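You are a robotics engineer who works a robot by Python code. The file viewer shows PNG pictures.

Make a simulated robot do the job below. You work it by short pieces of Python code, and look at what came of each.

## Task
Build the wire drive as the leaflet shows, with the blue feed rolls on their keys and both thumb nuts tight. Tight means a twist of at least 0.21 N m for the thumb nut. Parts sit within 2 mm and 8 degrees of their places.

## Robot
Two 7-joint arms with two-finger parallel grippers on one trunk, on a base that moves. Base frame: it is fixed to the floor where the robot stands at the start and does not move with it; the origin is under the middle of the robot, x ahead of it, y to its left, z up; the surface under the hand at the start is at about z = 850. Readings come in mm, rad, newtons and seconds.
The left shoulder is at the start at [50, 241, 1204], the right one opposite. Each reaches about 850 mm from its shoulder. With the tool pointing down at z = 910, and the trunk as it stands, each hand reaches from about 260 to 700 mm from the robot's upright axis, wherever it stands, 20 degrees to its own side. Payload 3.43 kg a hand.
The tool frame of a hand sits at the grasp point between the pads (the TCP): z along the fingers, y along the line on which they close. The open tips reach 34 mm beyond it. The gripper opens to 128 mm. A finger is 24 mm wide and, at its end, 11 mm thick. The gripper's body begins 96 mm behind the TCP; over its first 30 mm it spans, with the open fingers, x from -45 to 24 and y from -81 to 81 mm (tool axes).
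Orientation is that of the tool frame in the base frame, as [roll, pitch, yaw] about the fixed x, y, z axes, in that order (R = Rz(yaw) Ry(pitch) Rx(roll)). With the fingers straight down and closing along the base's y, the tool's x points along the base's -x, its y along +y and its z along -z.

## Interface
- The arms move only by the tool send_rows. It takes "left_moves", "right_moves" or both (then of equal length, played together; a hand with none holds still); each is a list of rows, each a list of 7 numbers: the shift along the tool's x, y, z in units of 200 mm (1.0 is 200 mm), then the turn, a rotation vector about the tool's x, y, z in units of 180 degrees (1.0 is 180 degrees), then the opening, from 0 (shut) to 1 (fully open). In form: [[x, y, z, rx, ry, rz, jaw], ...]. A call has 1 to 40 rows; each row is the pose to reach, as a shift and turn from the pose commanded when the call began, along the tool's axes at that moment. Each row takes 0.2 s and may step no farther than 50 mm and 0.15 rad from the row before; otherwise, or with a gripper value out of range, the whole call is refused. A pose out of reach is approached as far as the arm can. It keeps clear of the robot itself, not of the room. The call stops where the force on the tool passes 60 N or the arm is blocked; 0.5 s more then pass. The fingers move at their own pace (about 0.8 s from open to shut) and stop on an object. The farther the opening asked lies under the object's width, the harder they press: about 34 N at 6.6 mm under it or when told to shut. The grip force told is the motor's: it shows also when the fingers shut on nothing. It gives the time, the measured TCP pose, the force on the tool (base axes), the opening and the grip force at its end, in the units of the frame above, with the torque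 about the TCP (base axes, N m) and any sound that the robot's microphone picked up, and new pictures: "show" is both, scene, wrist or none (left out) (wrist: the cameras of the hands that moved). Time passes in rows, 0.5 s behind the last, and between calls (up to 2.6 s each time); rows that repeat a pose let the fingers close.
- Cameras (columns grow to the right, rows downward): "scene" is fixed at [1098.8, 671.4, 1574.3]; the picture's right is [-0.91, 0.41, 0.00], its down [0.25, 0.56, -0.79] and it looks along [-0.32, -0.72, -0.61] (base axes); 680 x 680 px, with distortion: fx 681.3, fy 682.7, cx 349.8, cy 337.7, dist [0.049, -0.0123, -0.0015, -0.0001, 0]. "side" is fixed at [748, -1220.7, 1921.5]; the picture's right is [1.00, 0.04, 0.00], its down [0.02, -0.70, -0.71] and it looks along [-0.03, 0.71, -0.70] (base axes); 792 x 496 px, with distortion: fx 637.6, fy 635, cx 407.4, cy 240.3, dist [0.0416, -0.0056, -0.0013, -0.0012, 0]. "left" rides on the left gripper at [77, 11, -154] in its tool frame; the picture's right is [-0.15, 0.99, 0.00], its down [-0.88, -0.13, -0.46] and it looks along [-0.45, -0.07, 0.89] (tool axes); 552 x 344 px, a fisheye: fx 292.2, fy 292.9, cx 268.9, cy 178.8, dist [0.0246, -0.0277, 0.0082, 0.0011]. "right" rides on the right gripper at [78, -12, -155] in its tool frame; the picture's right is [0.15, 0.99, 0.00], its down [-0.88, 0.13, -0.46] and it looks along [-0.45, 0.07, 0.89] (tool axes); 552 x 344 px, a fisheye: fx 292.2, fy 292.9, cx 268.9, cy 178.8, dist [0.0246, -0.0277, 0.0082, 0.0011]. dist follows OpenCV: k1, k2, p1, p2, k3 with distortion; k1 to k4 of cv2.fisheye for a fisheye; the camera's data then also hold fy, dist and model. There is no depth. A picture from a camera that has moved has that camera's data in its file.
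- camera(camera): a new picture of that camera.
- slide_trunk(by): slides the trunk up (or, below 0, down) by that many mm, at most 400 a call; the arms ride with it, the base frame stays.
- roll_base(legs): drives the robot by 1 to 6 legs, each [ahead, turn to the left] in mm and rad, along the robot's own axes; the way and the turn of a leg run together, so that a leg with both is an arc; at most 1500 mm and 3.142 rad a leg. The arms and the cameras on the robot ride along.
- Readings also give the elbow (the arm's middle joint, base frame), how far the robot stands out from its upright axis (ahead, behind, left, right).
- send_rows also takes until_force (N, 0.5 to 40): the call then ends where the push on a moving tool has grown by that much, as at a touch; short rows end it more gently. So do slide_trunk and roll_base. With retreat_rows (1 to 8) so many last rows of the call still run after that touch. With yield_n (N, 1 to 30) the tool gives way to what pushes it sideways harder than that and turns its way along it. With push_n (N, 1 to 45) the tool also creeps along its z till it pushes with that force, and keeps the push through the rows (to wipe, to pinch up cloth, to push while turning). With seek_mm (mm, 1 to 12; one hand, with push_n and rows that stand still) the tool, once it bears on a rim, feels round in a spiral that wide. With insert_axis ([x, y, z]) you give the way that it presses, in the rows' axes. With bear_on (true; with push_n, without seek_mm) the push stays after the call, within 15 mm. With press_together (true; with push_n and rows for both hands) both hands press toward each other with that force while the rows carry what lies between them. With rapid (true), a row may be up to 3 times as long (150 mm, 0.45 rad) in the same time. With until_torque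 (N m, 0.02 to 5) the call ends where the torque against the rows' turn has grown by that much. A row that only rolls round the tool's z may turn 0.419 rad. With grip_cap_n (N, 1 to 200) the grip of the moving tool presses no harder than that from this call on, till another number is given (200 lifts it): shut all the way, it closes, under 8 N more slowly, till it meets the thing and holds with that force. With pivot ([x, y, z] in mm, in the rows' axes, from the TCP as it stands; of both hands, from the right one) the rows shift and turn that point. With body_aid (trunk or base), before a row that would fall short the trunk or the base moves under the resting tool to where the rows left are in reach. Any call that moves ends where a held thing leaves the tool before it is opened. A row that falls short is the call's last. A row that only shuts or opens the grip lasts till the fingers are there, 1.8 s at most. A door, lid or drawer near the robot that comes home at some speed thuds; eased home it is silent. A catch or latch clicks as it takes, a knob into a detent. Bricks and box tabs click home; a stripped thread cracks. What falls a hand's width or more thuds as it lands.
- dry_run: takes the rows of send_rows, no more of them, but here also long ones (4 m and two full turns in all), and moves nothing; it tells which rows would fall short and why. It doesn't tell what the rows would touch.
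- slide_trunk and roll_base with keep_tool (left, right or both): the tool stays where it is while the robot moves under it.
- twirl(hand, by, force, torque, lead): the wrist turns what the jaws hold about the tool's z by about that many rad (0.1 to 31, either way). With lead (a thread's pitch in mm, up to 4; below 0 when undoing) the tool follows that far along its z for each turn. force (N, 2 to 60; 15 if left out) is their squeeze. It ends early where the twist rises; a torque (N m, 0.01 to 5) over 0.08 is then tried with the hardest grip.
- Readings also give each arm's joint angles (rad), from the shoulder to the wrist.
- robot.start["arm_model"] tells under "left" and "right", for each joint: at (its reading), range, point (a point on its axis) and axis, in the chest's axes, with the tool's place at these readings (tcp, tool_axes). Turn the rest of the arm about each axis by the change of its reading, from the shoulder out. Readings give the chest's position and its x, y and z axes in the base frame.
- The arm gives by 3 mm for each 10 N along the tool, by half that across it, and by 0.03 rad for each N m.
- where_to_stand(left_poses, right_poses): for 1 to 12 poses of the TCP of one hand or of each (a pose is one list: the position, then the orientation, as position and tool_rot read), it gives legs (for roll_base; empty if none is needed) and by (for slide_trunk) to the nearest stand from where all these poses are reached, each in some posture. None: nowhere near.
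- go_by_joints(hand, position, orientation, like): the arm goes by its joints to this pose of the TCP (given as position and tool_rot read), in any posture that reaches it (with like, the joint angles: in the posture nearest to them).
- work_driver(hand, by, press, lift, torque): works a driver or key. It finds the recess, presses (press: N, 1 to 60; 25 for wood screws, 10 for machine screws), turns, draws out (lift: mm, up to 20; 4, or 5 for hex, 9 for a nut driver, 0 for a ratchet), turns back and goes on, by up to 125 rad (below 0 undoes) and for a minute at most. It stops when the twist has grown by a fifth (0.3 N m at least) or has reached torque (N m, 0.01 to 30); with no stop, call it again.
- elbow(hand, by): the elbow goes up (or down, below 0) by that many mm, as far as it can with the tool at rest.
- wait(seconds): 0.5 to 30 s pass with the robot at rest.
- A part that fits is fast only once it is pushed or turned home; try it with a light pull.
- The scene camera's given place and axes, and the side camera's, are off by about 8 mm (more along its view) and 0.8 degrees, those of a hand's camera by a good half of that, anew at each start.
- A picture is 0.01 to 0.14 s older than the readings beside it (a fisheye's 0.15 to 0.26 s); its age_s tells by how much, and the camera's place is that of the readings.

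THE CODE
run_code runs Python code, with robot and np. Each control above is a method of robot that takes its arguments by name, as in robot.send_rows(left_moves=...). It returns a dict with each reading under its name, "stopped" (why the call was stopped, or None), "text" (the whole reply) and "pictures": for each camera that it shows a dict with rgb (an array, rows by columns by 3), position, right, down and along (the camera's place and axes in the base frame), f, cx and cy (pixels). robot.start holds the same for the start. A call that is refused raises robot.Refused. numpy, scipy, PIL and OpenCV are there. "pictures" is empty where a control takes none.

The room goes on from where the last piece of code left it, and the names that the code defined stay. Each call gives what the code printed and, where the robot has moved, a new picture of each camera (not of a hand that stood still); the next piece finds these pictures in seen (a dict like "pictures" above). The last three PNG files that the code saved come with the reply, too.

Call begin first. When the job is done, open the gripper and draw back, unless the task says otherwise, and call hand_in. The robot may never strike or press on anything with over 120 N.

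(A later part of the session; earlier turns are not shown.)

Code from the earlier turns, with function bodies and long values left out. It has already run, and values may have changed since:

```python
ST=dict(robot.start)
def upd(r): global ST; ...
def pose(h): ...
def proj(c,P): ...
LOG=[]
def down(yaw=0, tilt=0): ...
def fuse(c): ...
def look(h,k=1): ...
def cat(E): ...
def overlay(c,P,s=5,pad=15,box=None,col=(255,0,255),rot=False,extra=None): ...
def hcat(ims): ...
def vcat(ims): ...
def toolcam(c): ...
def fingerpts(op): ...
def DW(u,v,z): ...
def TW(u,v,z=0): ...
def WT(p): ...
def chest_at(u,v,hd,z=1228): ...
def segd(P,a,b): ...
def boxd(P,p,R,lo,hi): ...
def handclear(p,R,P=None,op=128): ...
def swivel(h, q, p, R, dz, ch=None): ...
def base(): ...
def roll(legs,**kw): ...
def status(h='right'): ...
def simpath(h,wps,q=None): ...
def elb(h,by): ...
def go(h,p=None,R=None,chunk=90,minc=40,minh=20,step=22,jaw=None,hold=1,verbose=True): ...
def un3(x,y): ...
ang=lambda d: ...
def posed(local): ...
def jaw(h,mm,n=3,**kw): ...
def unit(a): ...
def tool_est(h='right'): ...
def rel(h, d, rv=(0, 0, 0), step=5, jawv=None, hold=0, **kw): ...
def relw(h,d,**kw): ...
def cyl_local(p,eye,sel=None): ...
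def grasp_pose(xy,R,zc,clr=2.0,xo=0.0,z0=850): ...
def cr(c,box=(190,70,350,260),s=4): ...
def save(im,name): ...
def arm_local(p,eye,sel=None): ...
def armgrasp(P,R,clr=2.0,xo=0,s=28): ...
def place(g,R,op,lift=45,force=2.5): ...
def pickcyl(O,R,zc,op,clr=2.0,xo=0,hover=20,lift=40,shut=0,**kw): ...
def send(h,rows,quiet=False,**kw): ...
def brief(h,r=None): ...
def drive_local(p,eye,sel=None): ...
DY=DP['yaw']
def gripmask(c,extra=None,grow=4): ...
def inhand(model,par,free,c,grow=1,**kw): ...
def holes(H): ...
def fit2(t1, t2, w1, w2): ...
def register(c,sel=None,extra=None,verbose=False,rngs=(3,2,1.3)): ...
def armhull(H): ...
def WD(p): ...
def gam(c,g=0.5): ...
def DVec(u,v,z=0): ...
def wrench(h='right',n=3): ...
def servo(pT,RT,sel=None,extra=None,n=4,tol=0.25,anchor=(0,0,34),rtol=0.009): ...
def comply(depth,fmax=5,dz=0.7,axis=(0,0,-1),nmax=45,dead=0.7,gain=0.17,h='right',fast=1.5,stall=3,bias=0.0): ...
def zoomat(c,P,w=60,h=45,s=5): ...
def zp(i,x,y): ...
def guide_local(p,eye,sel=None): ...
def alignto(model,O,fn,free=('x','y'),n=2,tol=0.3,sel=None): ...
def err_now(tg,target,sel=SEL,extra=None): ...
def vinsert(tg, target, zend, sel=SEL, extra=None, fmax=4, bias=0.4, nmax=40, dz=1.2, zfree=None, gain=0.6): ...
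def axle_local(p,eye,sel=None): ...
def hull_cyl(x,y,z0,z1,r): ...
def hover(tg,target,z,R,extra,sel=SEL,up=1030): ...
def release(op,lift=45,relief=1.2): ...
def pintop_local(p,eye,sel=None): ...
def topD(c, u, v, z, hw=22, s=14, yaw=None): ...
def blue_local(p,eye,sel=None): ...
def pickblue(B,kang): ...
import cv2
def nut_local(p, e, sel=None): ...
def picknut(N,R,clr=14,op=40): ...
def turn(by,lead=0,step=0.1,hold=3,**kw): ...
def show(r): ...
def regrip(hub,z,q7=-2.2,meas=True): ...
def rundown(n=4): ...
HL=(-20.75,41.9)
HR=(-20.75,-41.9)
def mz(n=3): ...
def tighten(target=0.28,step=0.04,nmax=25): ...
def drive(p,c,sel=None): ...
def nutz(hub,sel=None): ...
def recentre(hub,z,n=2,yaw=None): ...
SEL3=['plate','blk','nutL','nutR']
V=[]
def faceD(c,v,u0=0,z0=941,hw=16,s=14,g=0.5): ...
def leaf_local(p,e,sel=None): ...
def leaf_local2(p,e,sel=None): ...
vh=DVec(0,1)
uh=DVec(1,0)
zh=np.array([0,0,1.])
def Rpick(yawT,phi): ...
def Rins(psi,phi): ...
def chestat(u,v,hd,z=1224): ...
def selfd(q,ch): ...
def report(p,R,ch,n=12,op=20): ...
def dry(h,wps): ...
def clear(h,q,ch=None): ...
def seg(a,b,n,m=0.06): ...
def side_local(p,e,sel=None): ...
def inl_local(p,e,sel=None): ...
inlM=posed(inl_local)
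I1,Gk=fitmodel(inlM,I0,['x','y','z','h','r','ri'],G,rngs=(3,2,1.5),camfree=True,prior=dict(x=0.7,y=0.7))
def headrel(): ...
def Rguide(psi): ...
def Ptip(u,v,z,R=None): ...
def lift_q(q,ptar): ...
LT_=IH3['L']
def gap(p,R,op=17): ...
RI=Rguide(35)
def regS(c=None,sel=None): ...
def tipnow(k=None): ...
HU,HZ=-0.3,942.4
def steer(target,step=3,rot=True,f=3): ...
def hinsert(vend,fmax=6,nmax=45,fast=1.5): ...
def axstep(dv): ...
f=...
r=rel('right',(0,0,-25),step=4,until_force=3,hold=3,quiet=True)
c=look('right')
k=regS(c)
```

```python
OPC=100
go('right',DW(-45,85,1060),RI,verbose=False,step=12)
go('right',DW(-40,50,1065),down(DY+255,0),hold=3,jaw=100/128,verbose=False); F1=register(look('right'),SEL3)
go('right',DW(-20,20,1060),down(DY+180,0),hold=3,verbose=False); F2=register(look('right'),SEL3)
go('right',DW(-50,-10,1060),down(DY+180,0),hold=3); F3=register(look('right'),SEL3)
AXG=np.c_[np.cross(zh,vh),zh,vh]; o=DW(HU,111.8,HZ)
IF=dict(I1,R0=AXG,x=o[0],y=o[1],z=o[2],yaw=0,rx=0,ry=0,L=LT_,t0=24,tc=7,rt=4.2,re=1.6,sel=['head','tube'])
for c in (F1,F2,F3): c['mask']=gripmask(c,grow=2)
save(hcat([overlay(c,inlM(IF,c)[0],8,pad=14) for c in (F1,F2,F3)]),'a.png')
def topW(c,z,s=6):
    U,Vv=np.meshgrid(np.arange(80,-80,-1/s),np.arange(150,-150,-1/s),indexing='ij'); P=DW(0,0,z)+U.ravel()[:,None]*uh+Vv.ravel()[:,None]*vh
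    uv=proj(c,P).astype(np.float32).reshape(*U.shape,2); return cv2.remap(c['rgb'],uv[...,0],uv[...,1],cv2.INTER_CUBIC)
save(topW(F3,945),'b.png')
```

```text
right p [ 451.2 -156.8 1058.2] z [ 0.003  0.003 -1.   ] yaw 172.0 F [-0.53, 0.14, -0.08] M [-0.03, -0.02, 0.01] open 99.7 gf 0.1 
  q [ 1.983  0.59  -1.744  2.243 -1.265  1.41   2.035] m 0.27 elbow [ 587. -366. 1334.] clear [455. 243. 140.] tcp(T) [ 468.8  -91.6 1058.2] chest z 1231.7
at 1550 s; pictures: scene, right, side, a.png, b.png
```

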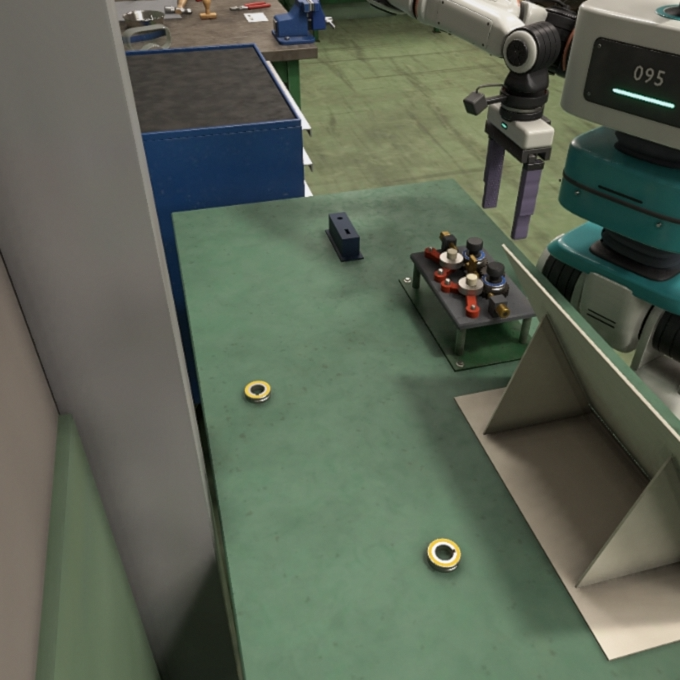

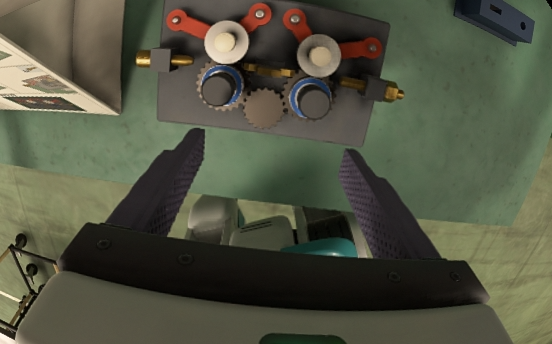

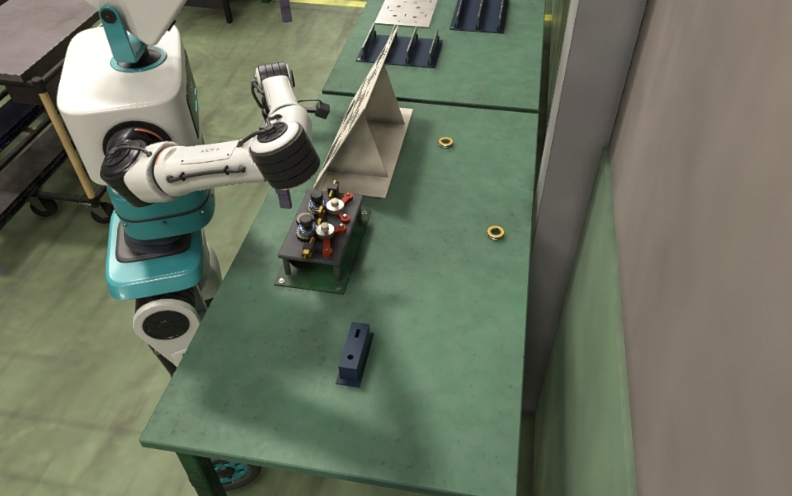

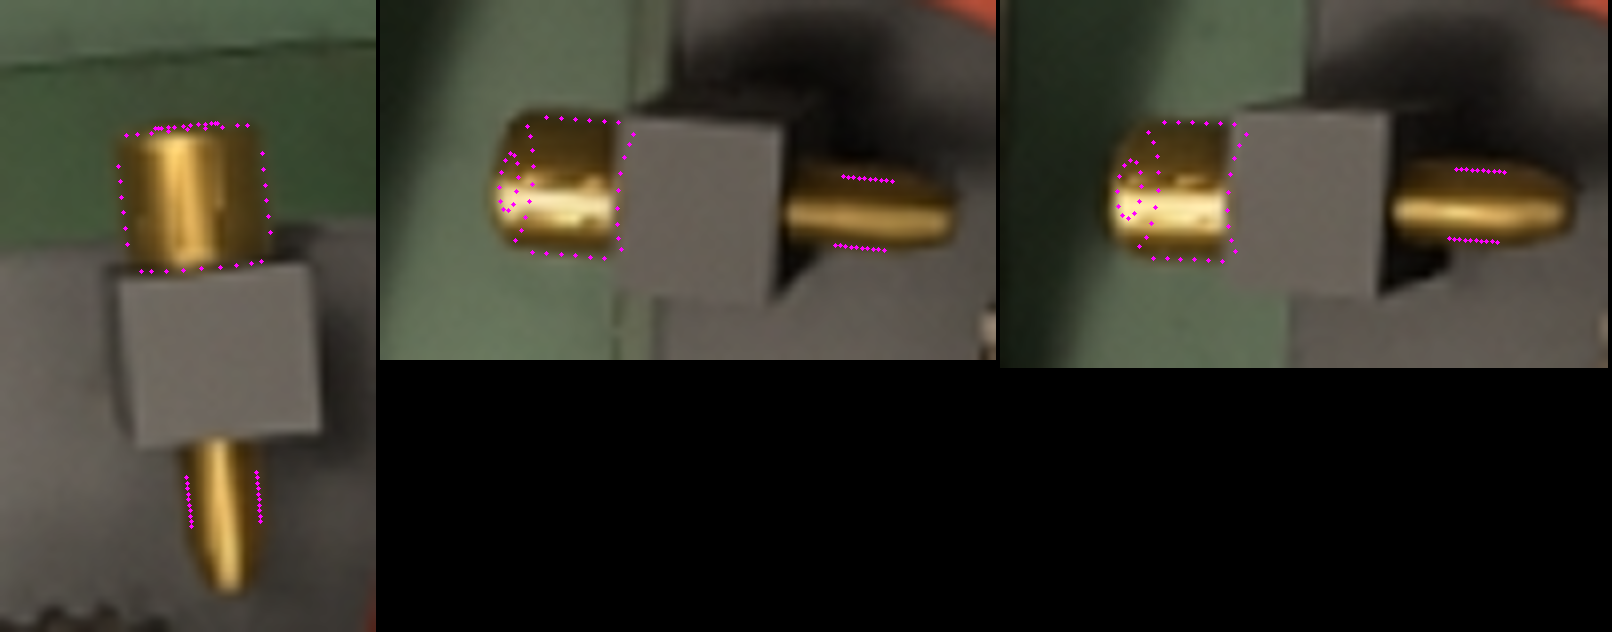

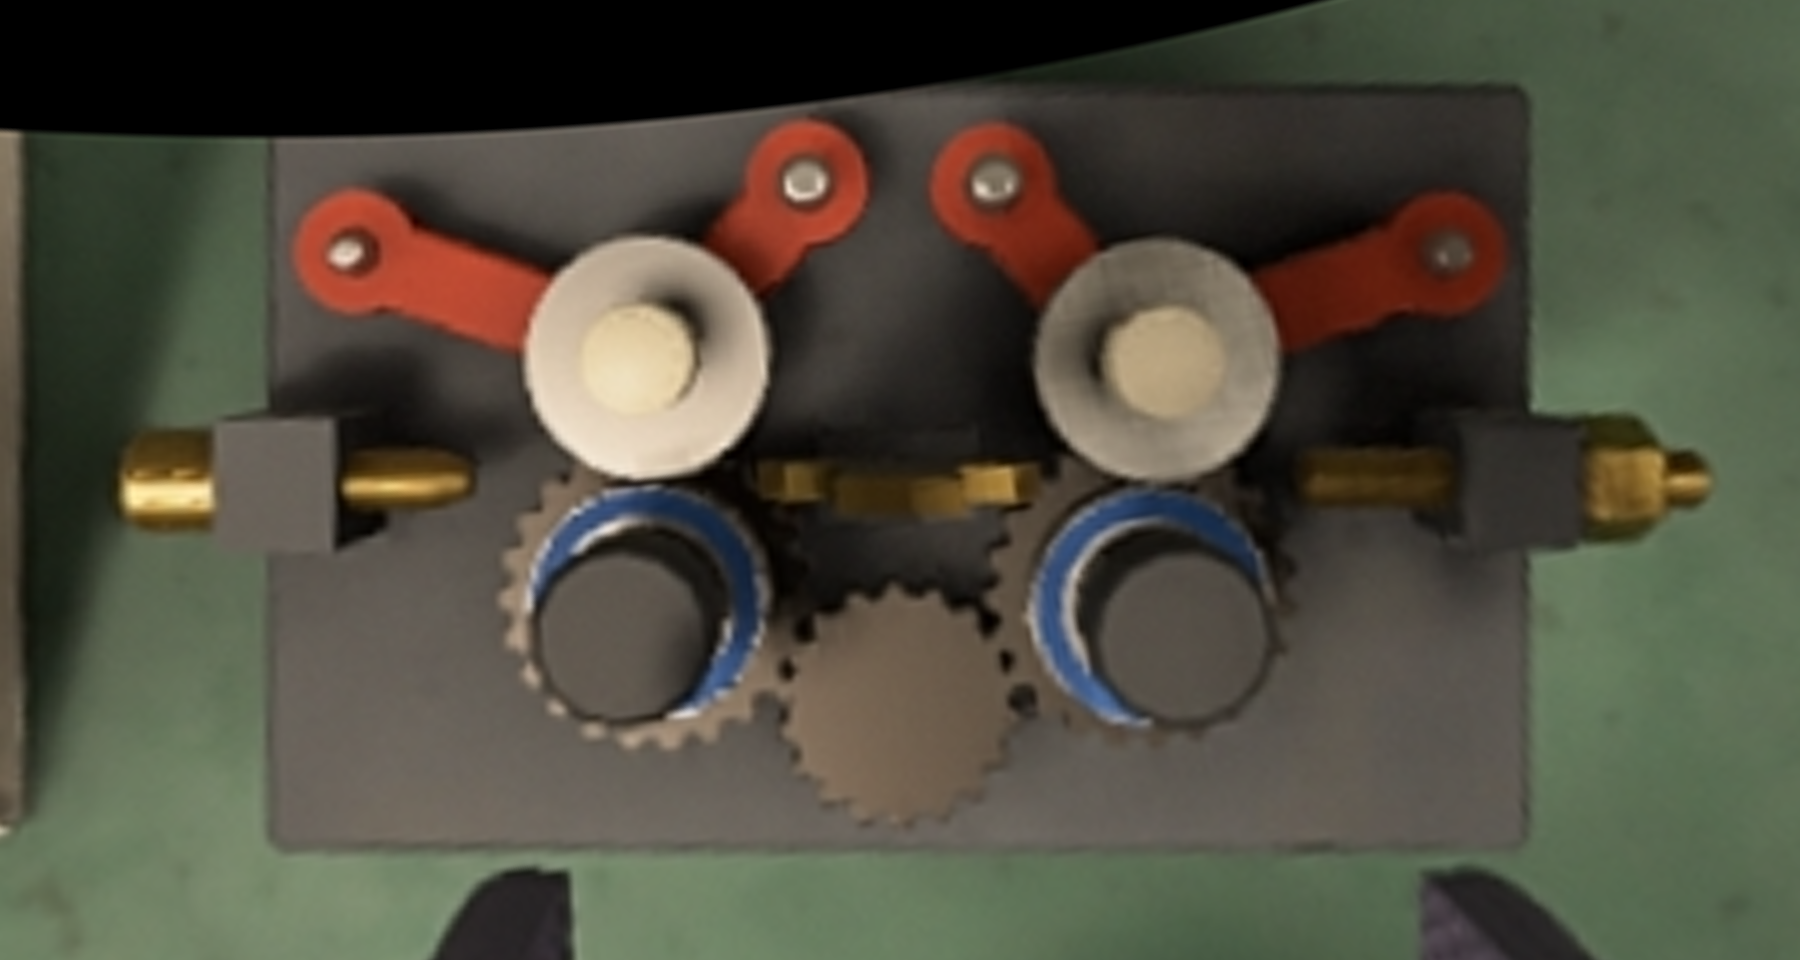

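```python
OPC=40; Rc=down(DY+180,0)
for hub,SEL2 in((HL,['plate','blk','nutR']),(HR,['plate','blk','nutL'])):
    go('right',DW(*hub,1040),Rc,jaw=37/128,hold=1,verbose=False)
    go('right',DW(*hub,1016),Rc,hold=3,step=8,verbose=False); recentre(hub,1016,n=1)
    r=relw('right',(0,0,-18),step=3,until_force=3,hold=3,quiet=True); assert not r['stopped']
    recentre(hub,998,n=2); P,k=nutz(hub)
    jaw('right',0,6,quiet=True); print('shut',wrench(n=3),ST['right_opening'])
    for i in range(2):
        r=rel('right',(0,0,0),(0,0,0.045),quiet=True); print('  q7',ST['right_joint angles'][6],'Mz',r['right_moment'][2],[wrench(n=1)[1][2] for _ in range(2)])
    rel('right',(0,0,0),(0,0,-0.004),hold=2,quiet=True)
    jaw('right',37,4,quiet=True)
    r=relw('right',(0,0,45),step=4,until_force=5,quiet=True); assert not r['stopped']
print(set(l for t in LOG[-150:] for l in t.split('\n') if 'heard' in l))
```

```text
servo err [ 0.681 -0.06  -0.576] rot(mrad) [-3.501 -2.916  0.8  ] reg [ 0.734  0.131 -0.58 ]
  servo err [-0.343  0.291  0.518] rot(mrad) [-3.454 -2.378 -0.131] reg [0.561 0.747 0.074]
  servo err [-0.143 -0.05   0.406] rot(mrad) [-2.586 -0.051  0.389] reg [ 0.002 -0.25  -0.21 ]
z=947.43(0.25) | n 38 med|r| 0.19
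tool [-20.619  41.897 997.596] tilt [0.    0.002]
shut (array([ 0.16,  0.  , -0.01]), array([-0.01,  0.01,  0.04])) 27.4
  q7 2.018 Mz 0.38 [np.float64(0.3), np.float64(0.25)]
  q7 2.063 Mz 0.38 [np.float64(0.32), np.float64(0.25)]
  servo err [ 0.079  0.487 -1.672] rot(mrad) [ 2.313 -0.075  3.701] reg [-0.03  -0.183  0.327]
  servo err [-0.525 -0.138 -0.645] rot(mrad) [1.358 0.352 2.662] reg [0.416 0.266 0.232]
  servo err [-0.363 -0.521  0.153] rot(mrad) [ 0.348 -0.593  2.993] reg [0.468 0.128 0.532]
  servo err [-0.449 -0.521  0.051] rot(mrad) [ 0.34  -1.176  2.622] reg [0.425 0.103 0.54 ]
  servo err [-0.155  0.503 -0.088] rot(mrad) [ 0.214 -0.729  3.149] reg [ 0.388  0.266 -0.053]
z=946.77(0.32) | n 35 med|r| 0.40
tool [-20.552 -42.369 998.081] tilt [ 0.001 -0.   ]
shut (array([0.07, 0.82, 0.03]), array([0.03, 0.02, 0.  ])) 27.4
  q7 1.976 Mz 0.39 [np.float64(0.33), np.float64(0.25)]
  q7 2.023 Mz 0.36 [np.float64(0.34), np.float64(0.29)]
set()
at 1582 s; pictures: scene, right, side
```

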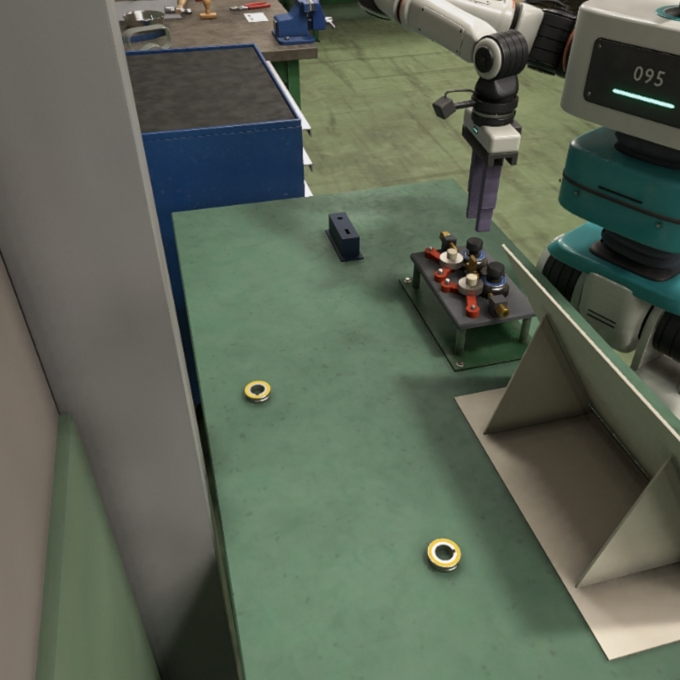

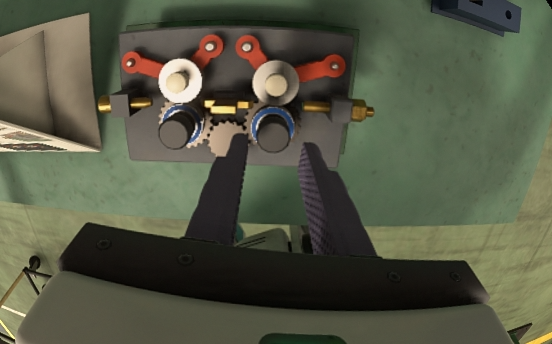

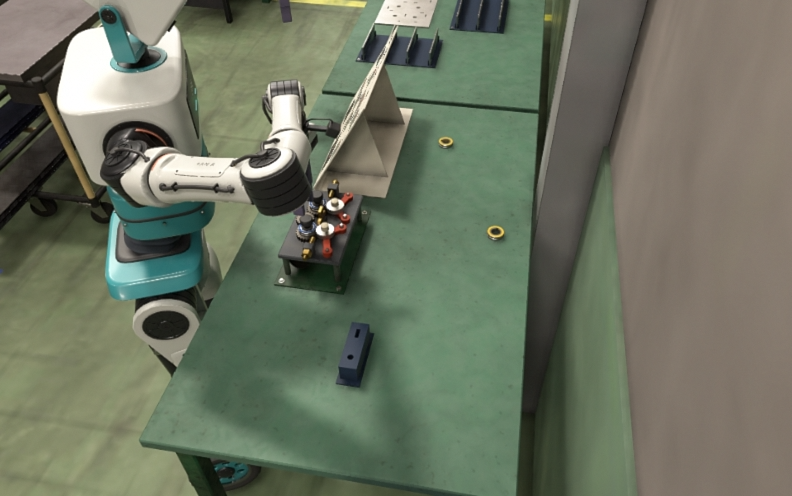

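```python
OPC=128
go('right',DW(-30,0,1075),Rc,jaw=1.0,hold=3,verbose=False); F4=register(look('right'),SEL3)
go('right',DW(-40,50,1070),down(DY+255,0),hold=3,verbose=False); F5=register(look('right'),SEL3)
# leaflet panel, rectified from an earlier view
c=V[0]; s=5; S,Vv=np.meshgrid(np.arange(105,0,-1/s),np.arange(370,196,-1/s),indexing='ij')
Z=851+S*np.cos(np.radians(29.7)); P=DW(0,0,0)+(-6.86+(Z.ravel()-1000)*0.57)[:,None]*uh+Vv.ravel()[:,None]*vh+Z.ravel()[:,None]*zh
uv=proj(c,P).astype(np.float32).reshape(*S.shape,2); lf=cv2.remap(c['rgb'],uv[...,0],uv[...,1],cv2.INTER_CUBIC)
save(vcat([hcat([lf,overlay(F5,inlM(IF,F5)[0],7,pad=14)]),cv2.resize(topW(F4,945),None,fx=.7,fy=.7)]),'a.png')
go('right',DW(-20,-60,1100),down(DY+190,0),verbose=False)
go('right',TW(660,-380,1120),down(DY+190,0),hold=3)
r=upd(robot.wait(seconds=2)); print(ST['right_opening'],ST['left_opening'])
```

```text
right p [ 601.2 -470.7 1118.1] z [-0.     0.001 -1.   ] yaw -177.8 F [0.35, -0.08, 0.02] M [-0.01, 0.02, 0.01] open 127.7 gf 0.1 
  q [ 2.023  1.466 -1.639  1.887 -1.401  1.916  0.71 ] m 0.09 elbow [ 472. -585. 1252.] clear [480. 505. 416.] tcp(T) [ 661.6 -381.2 1118.1] chest z 1228.5
127.7 127.8
at 1594 s; pictures: scene, right, side, a.png
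```

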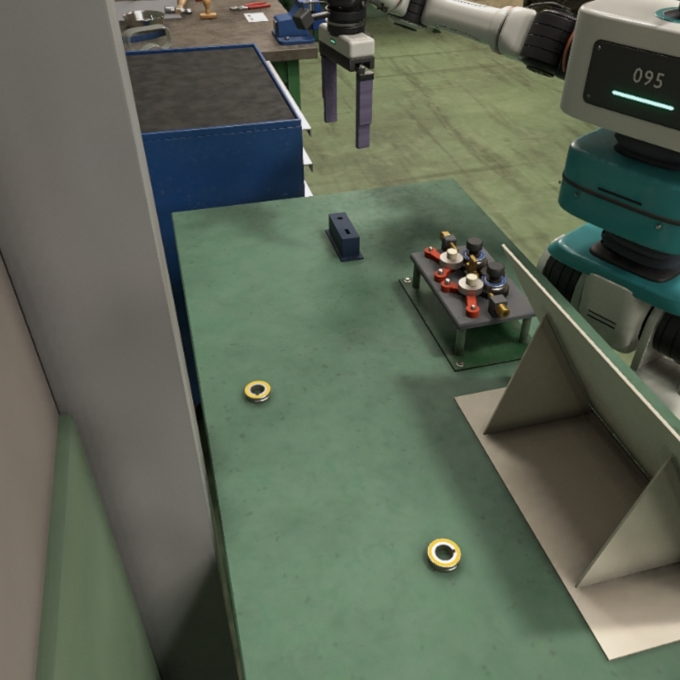

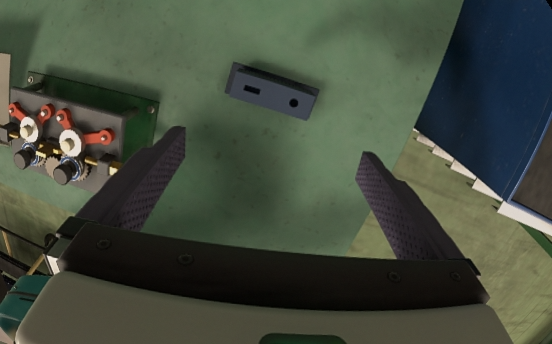

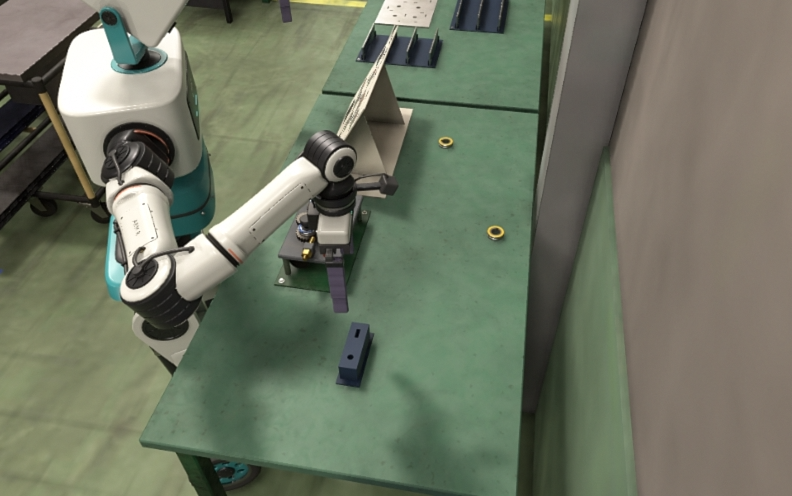

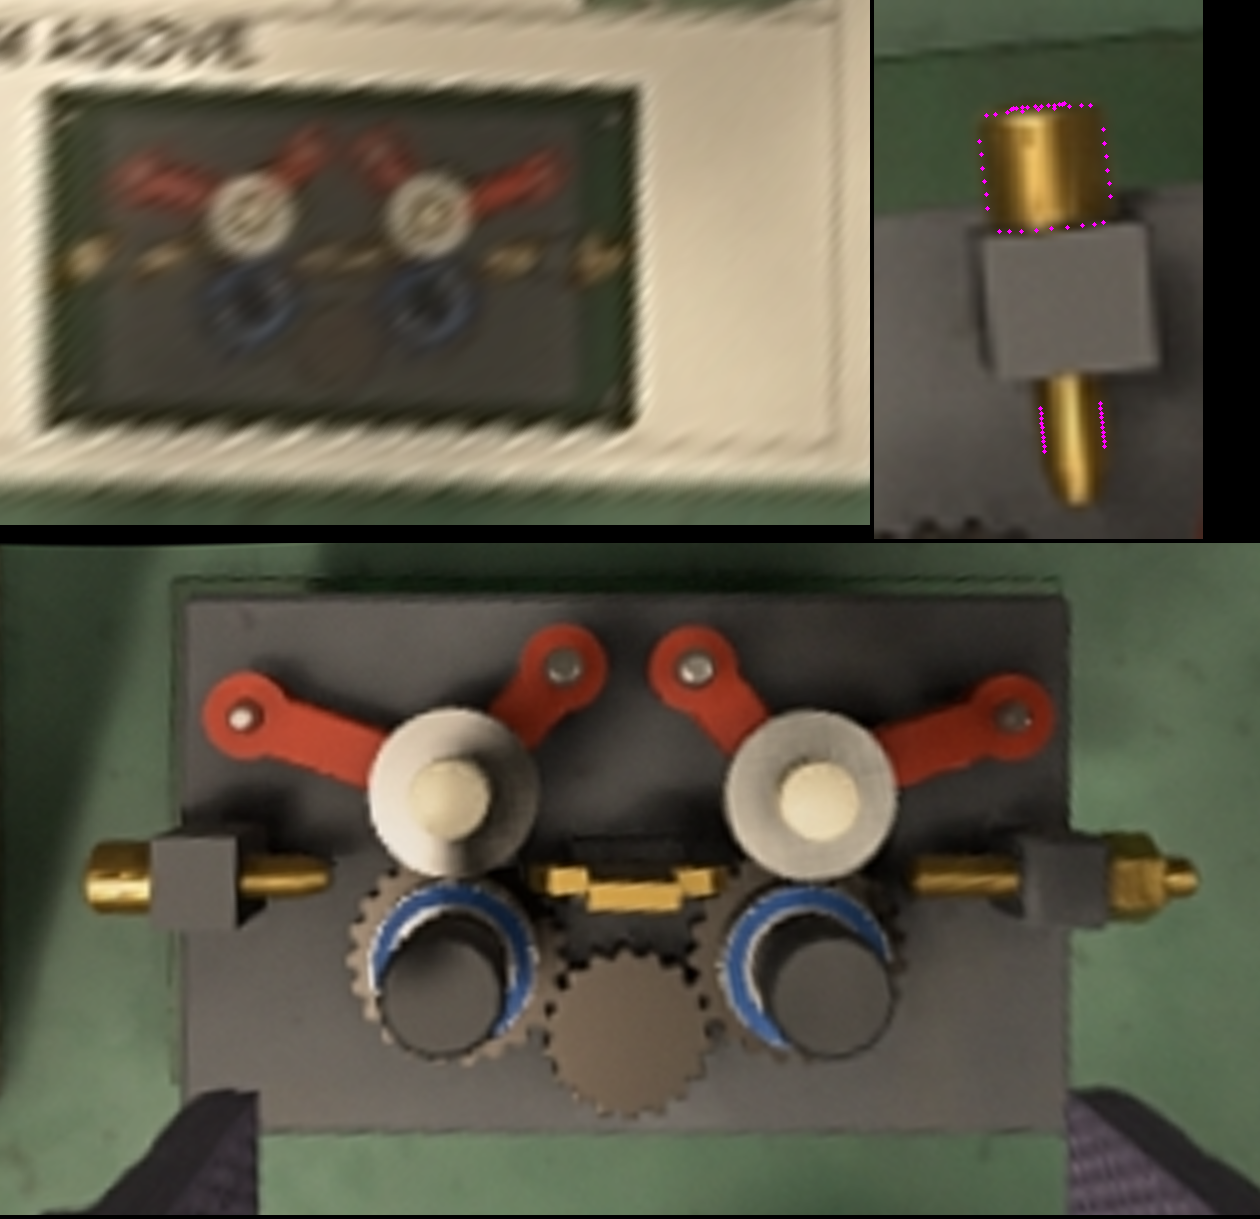

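Request:
hand_in()

```text
Handed in.
```

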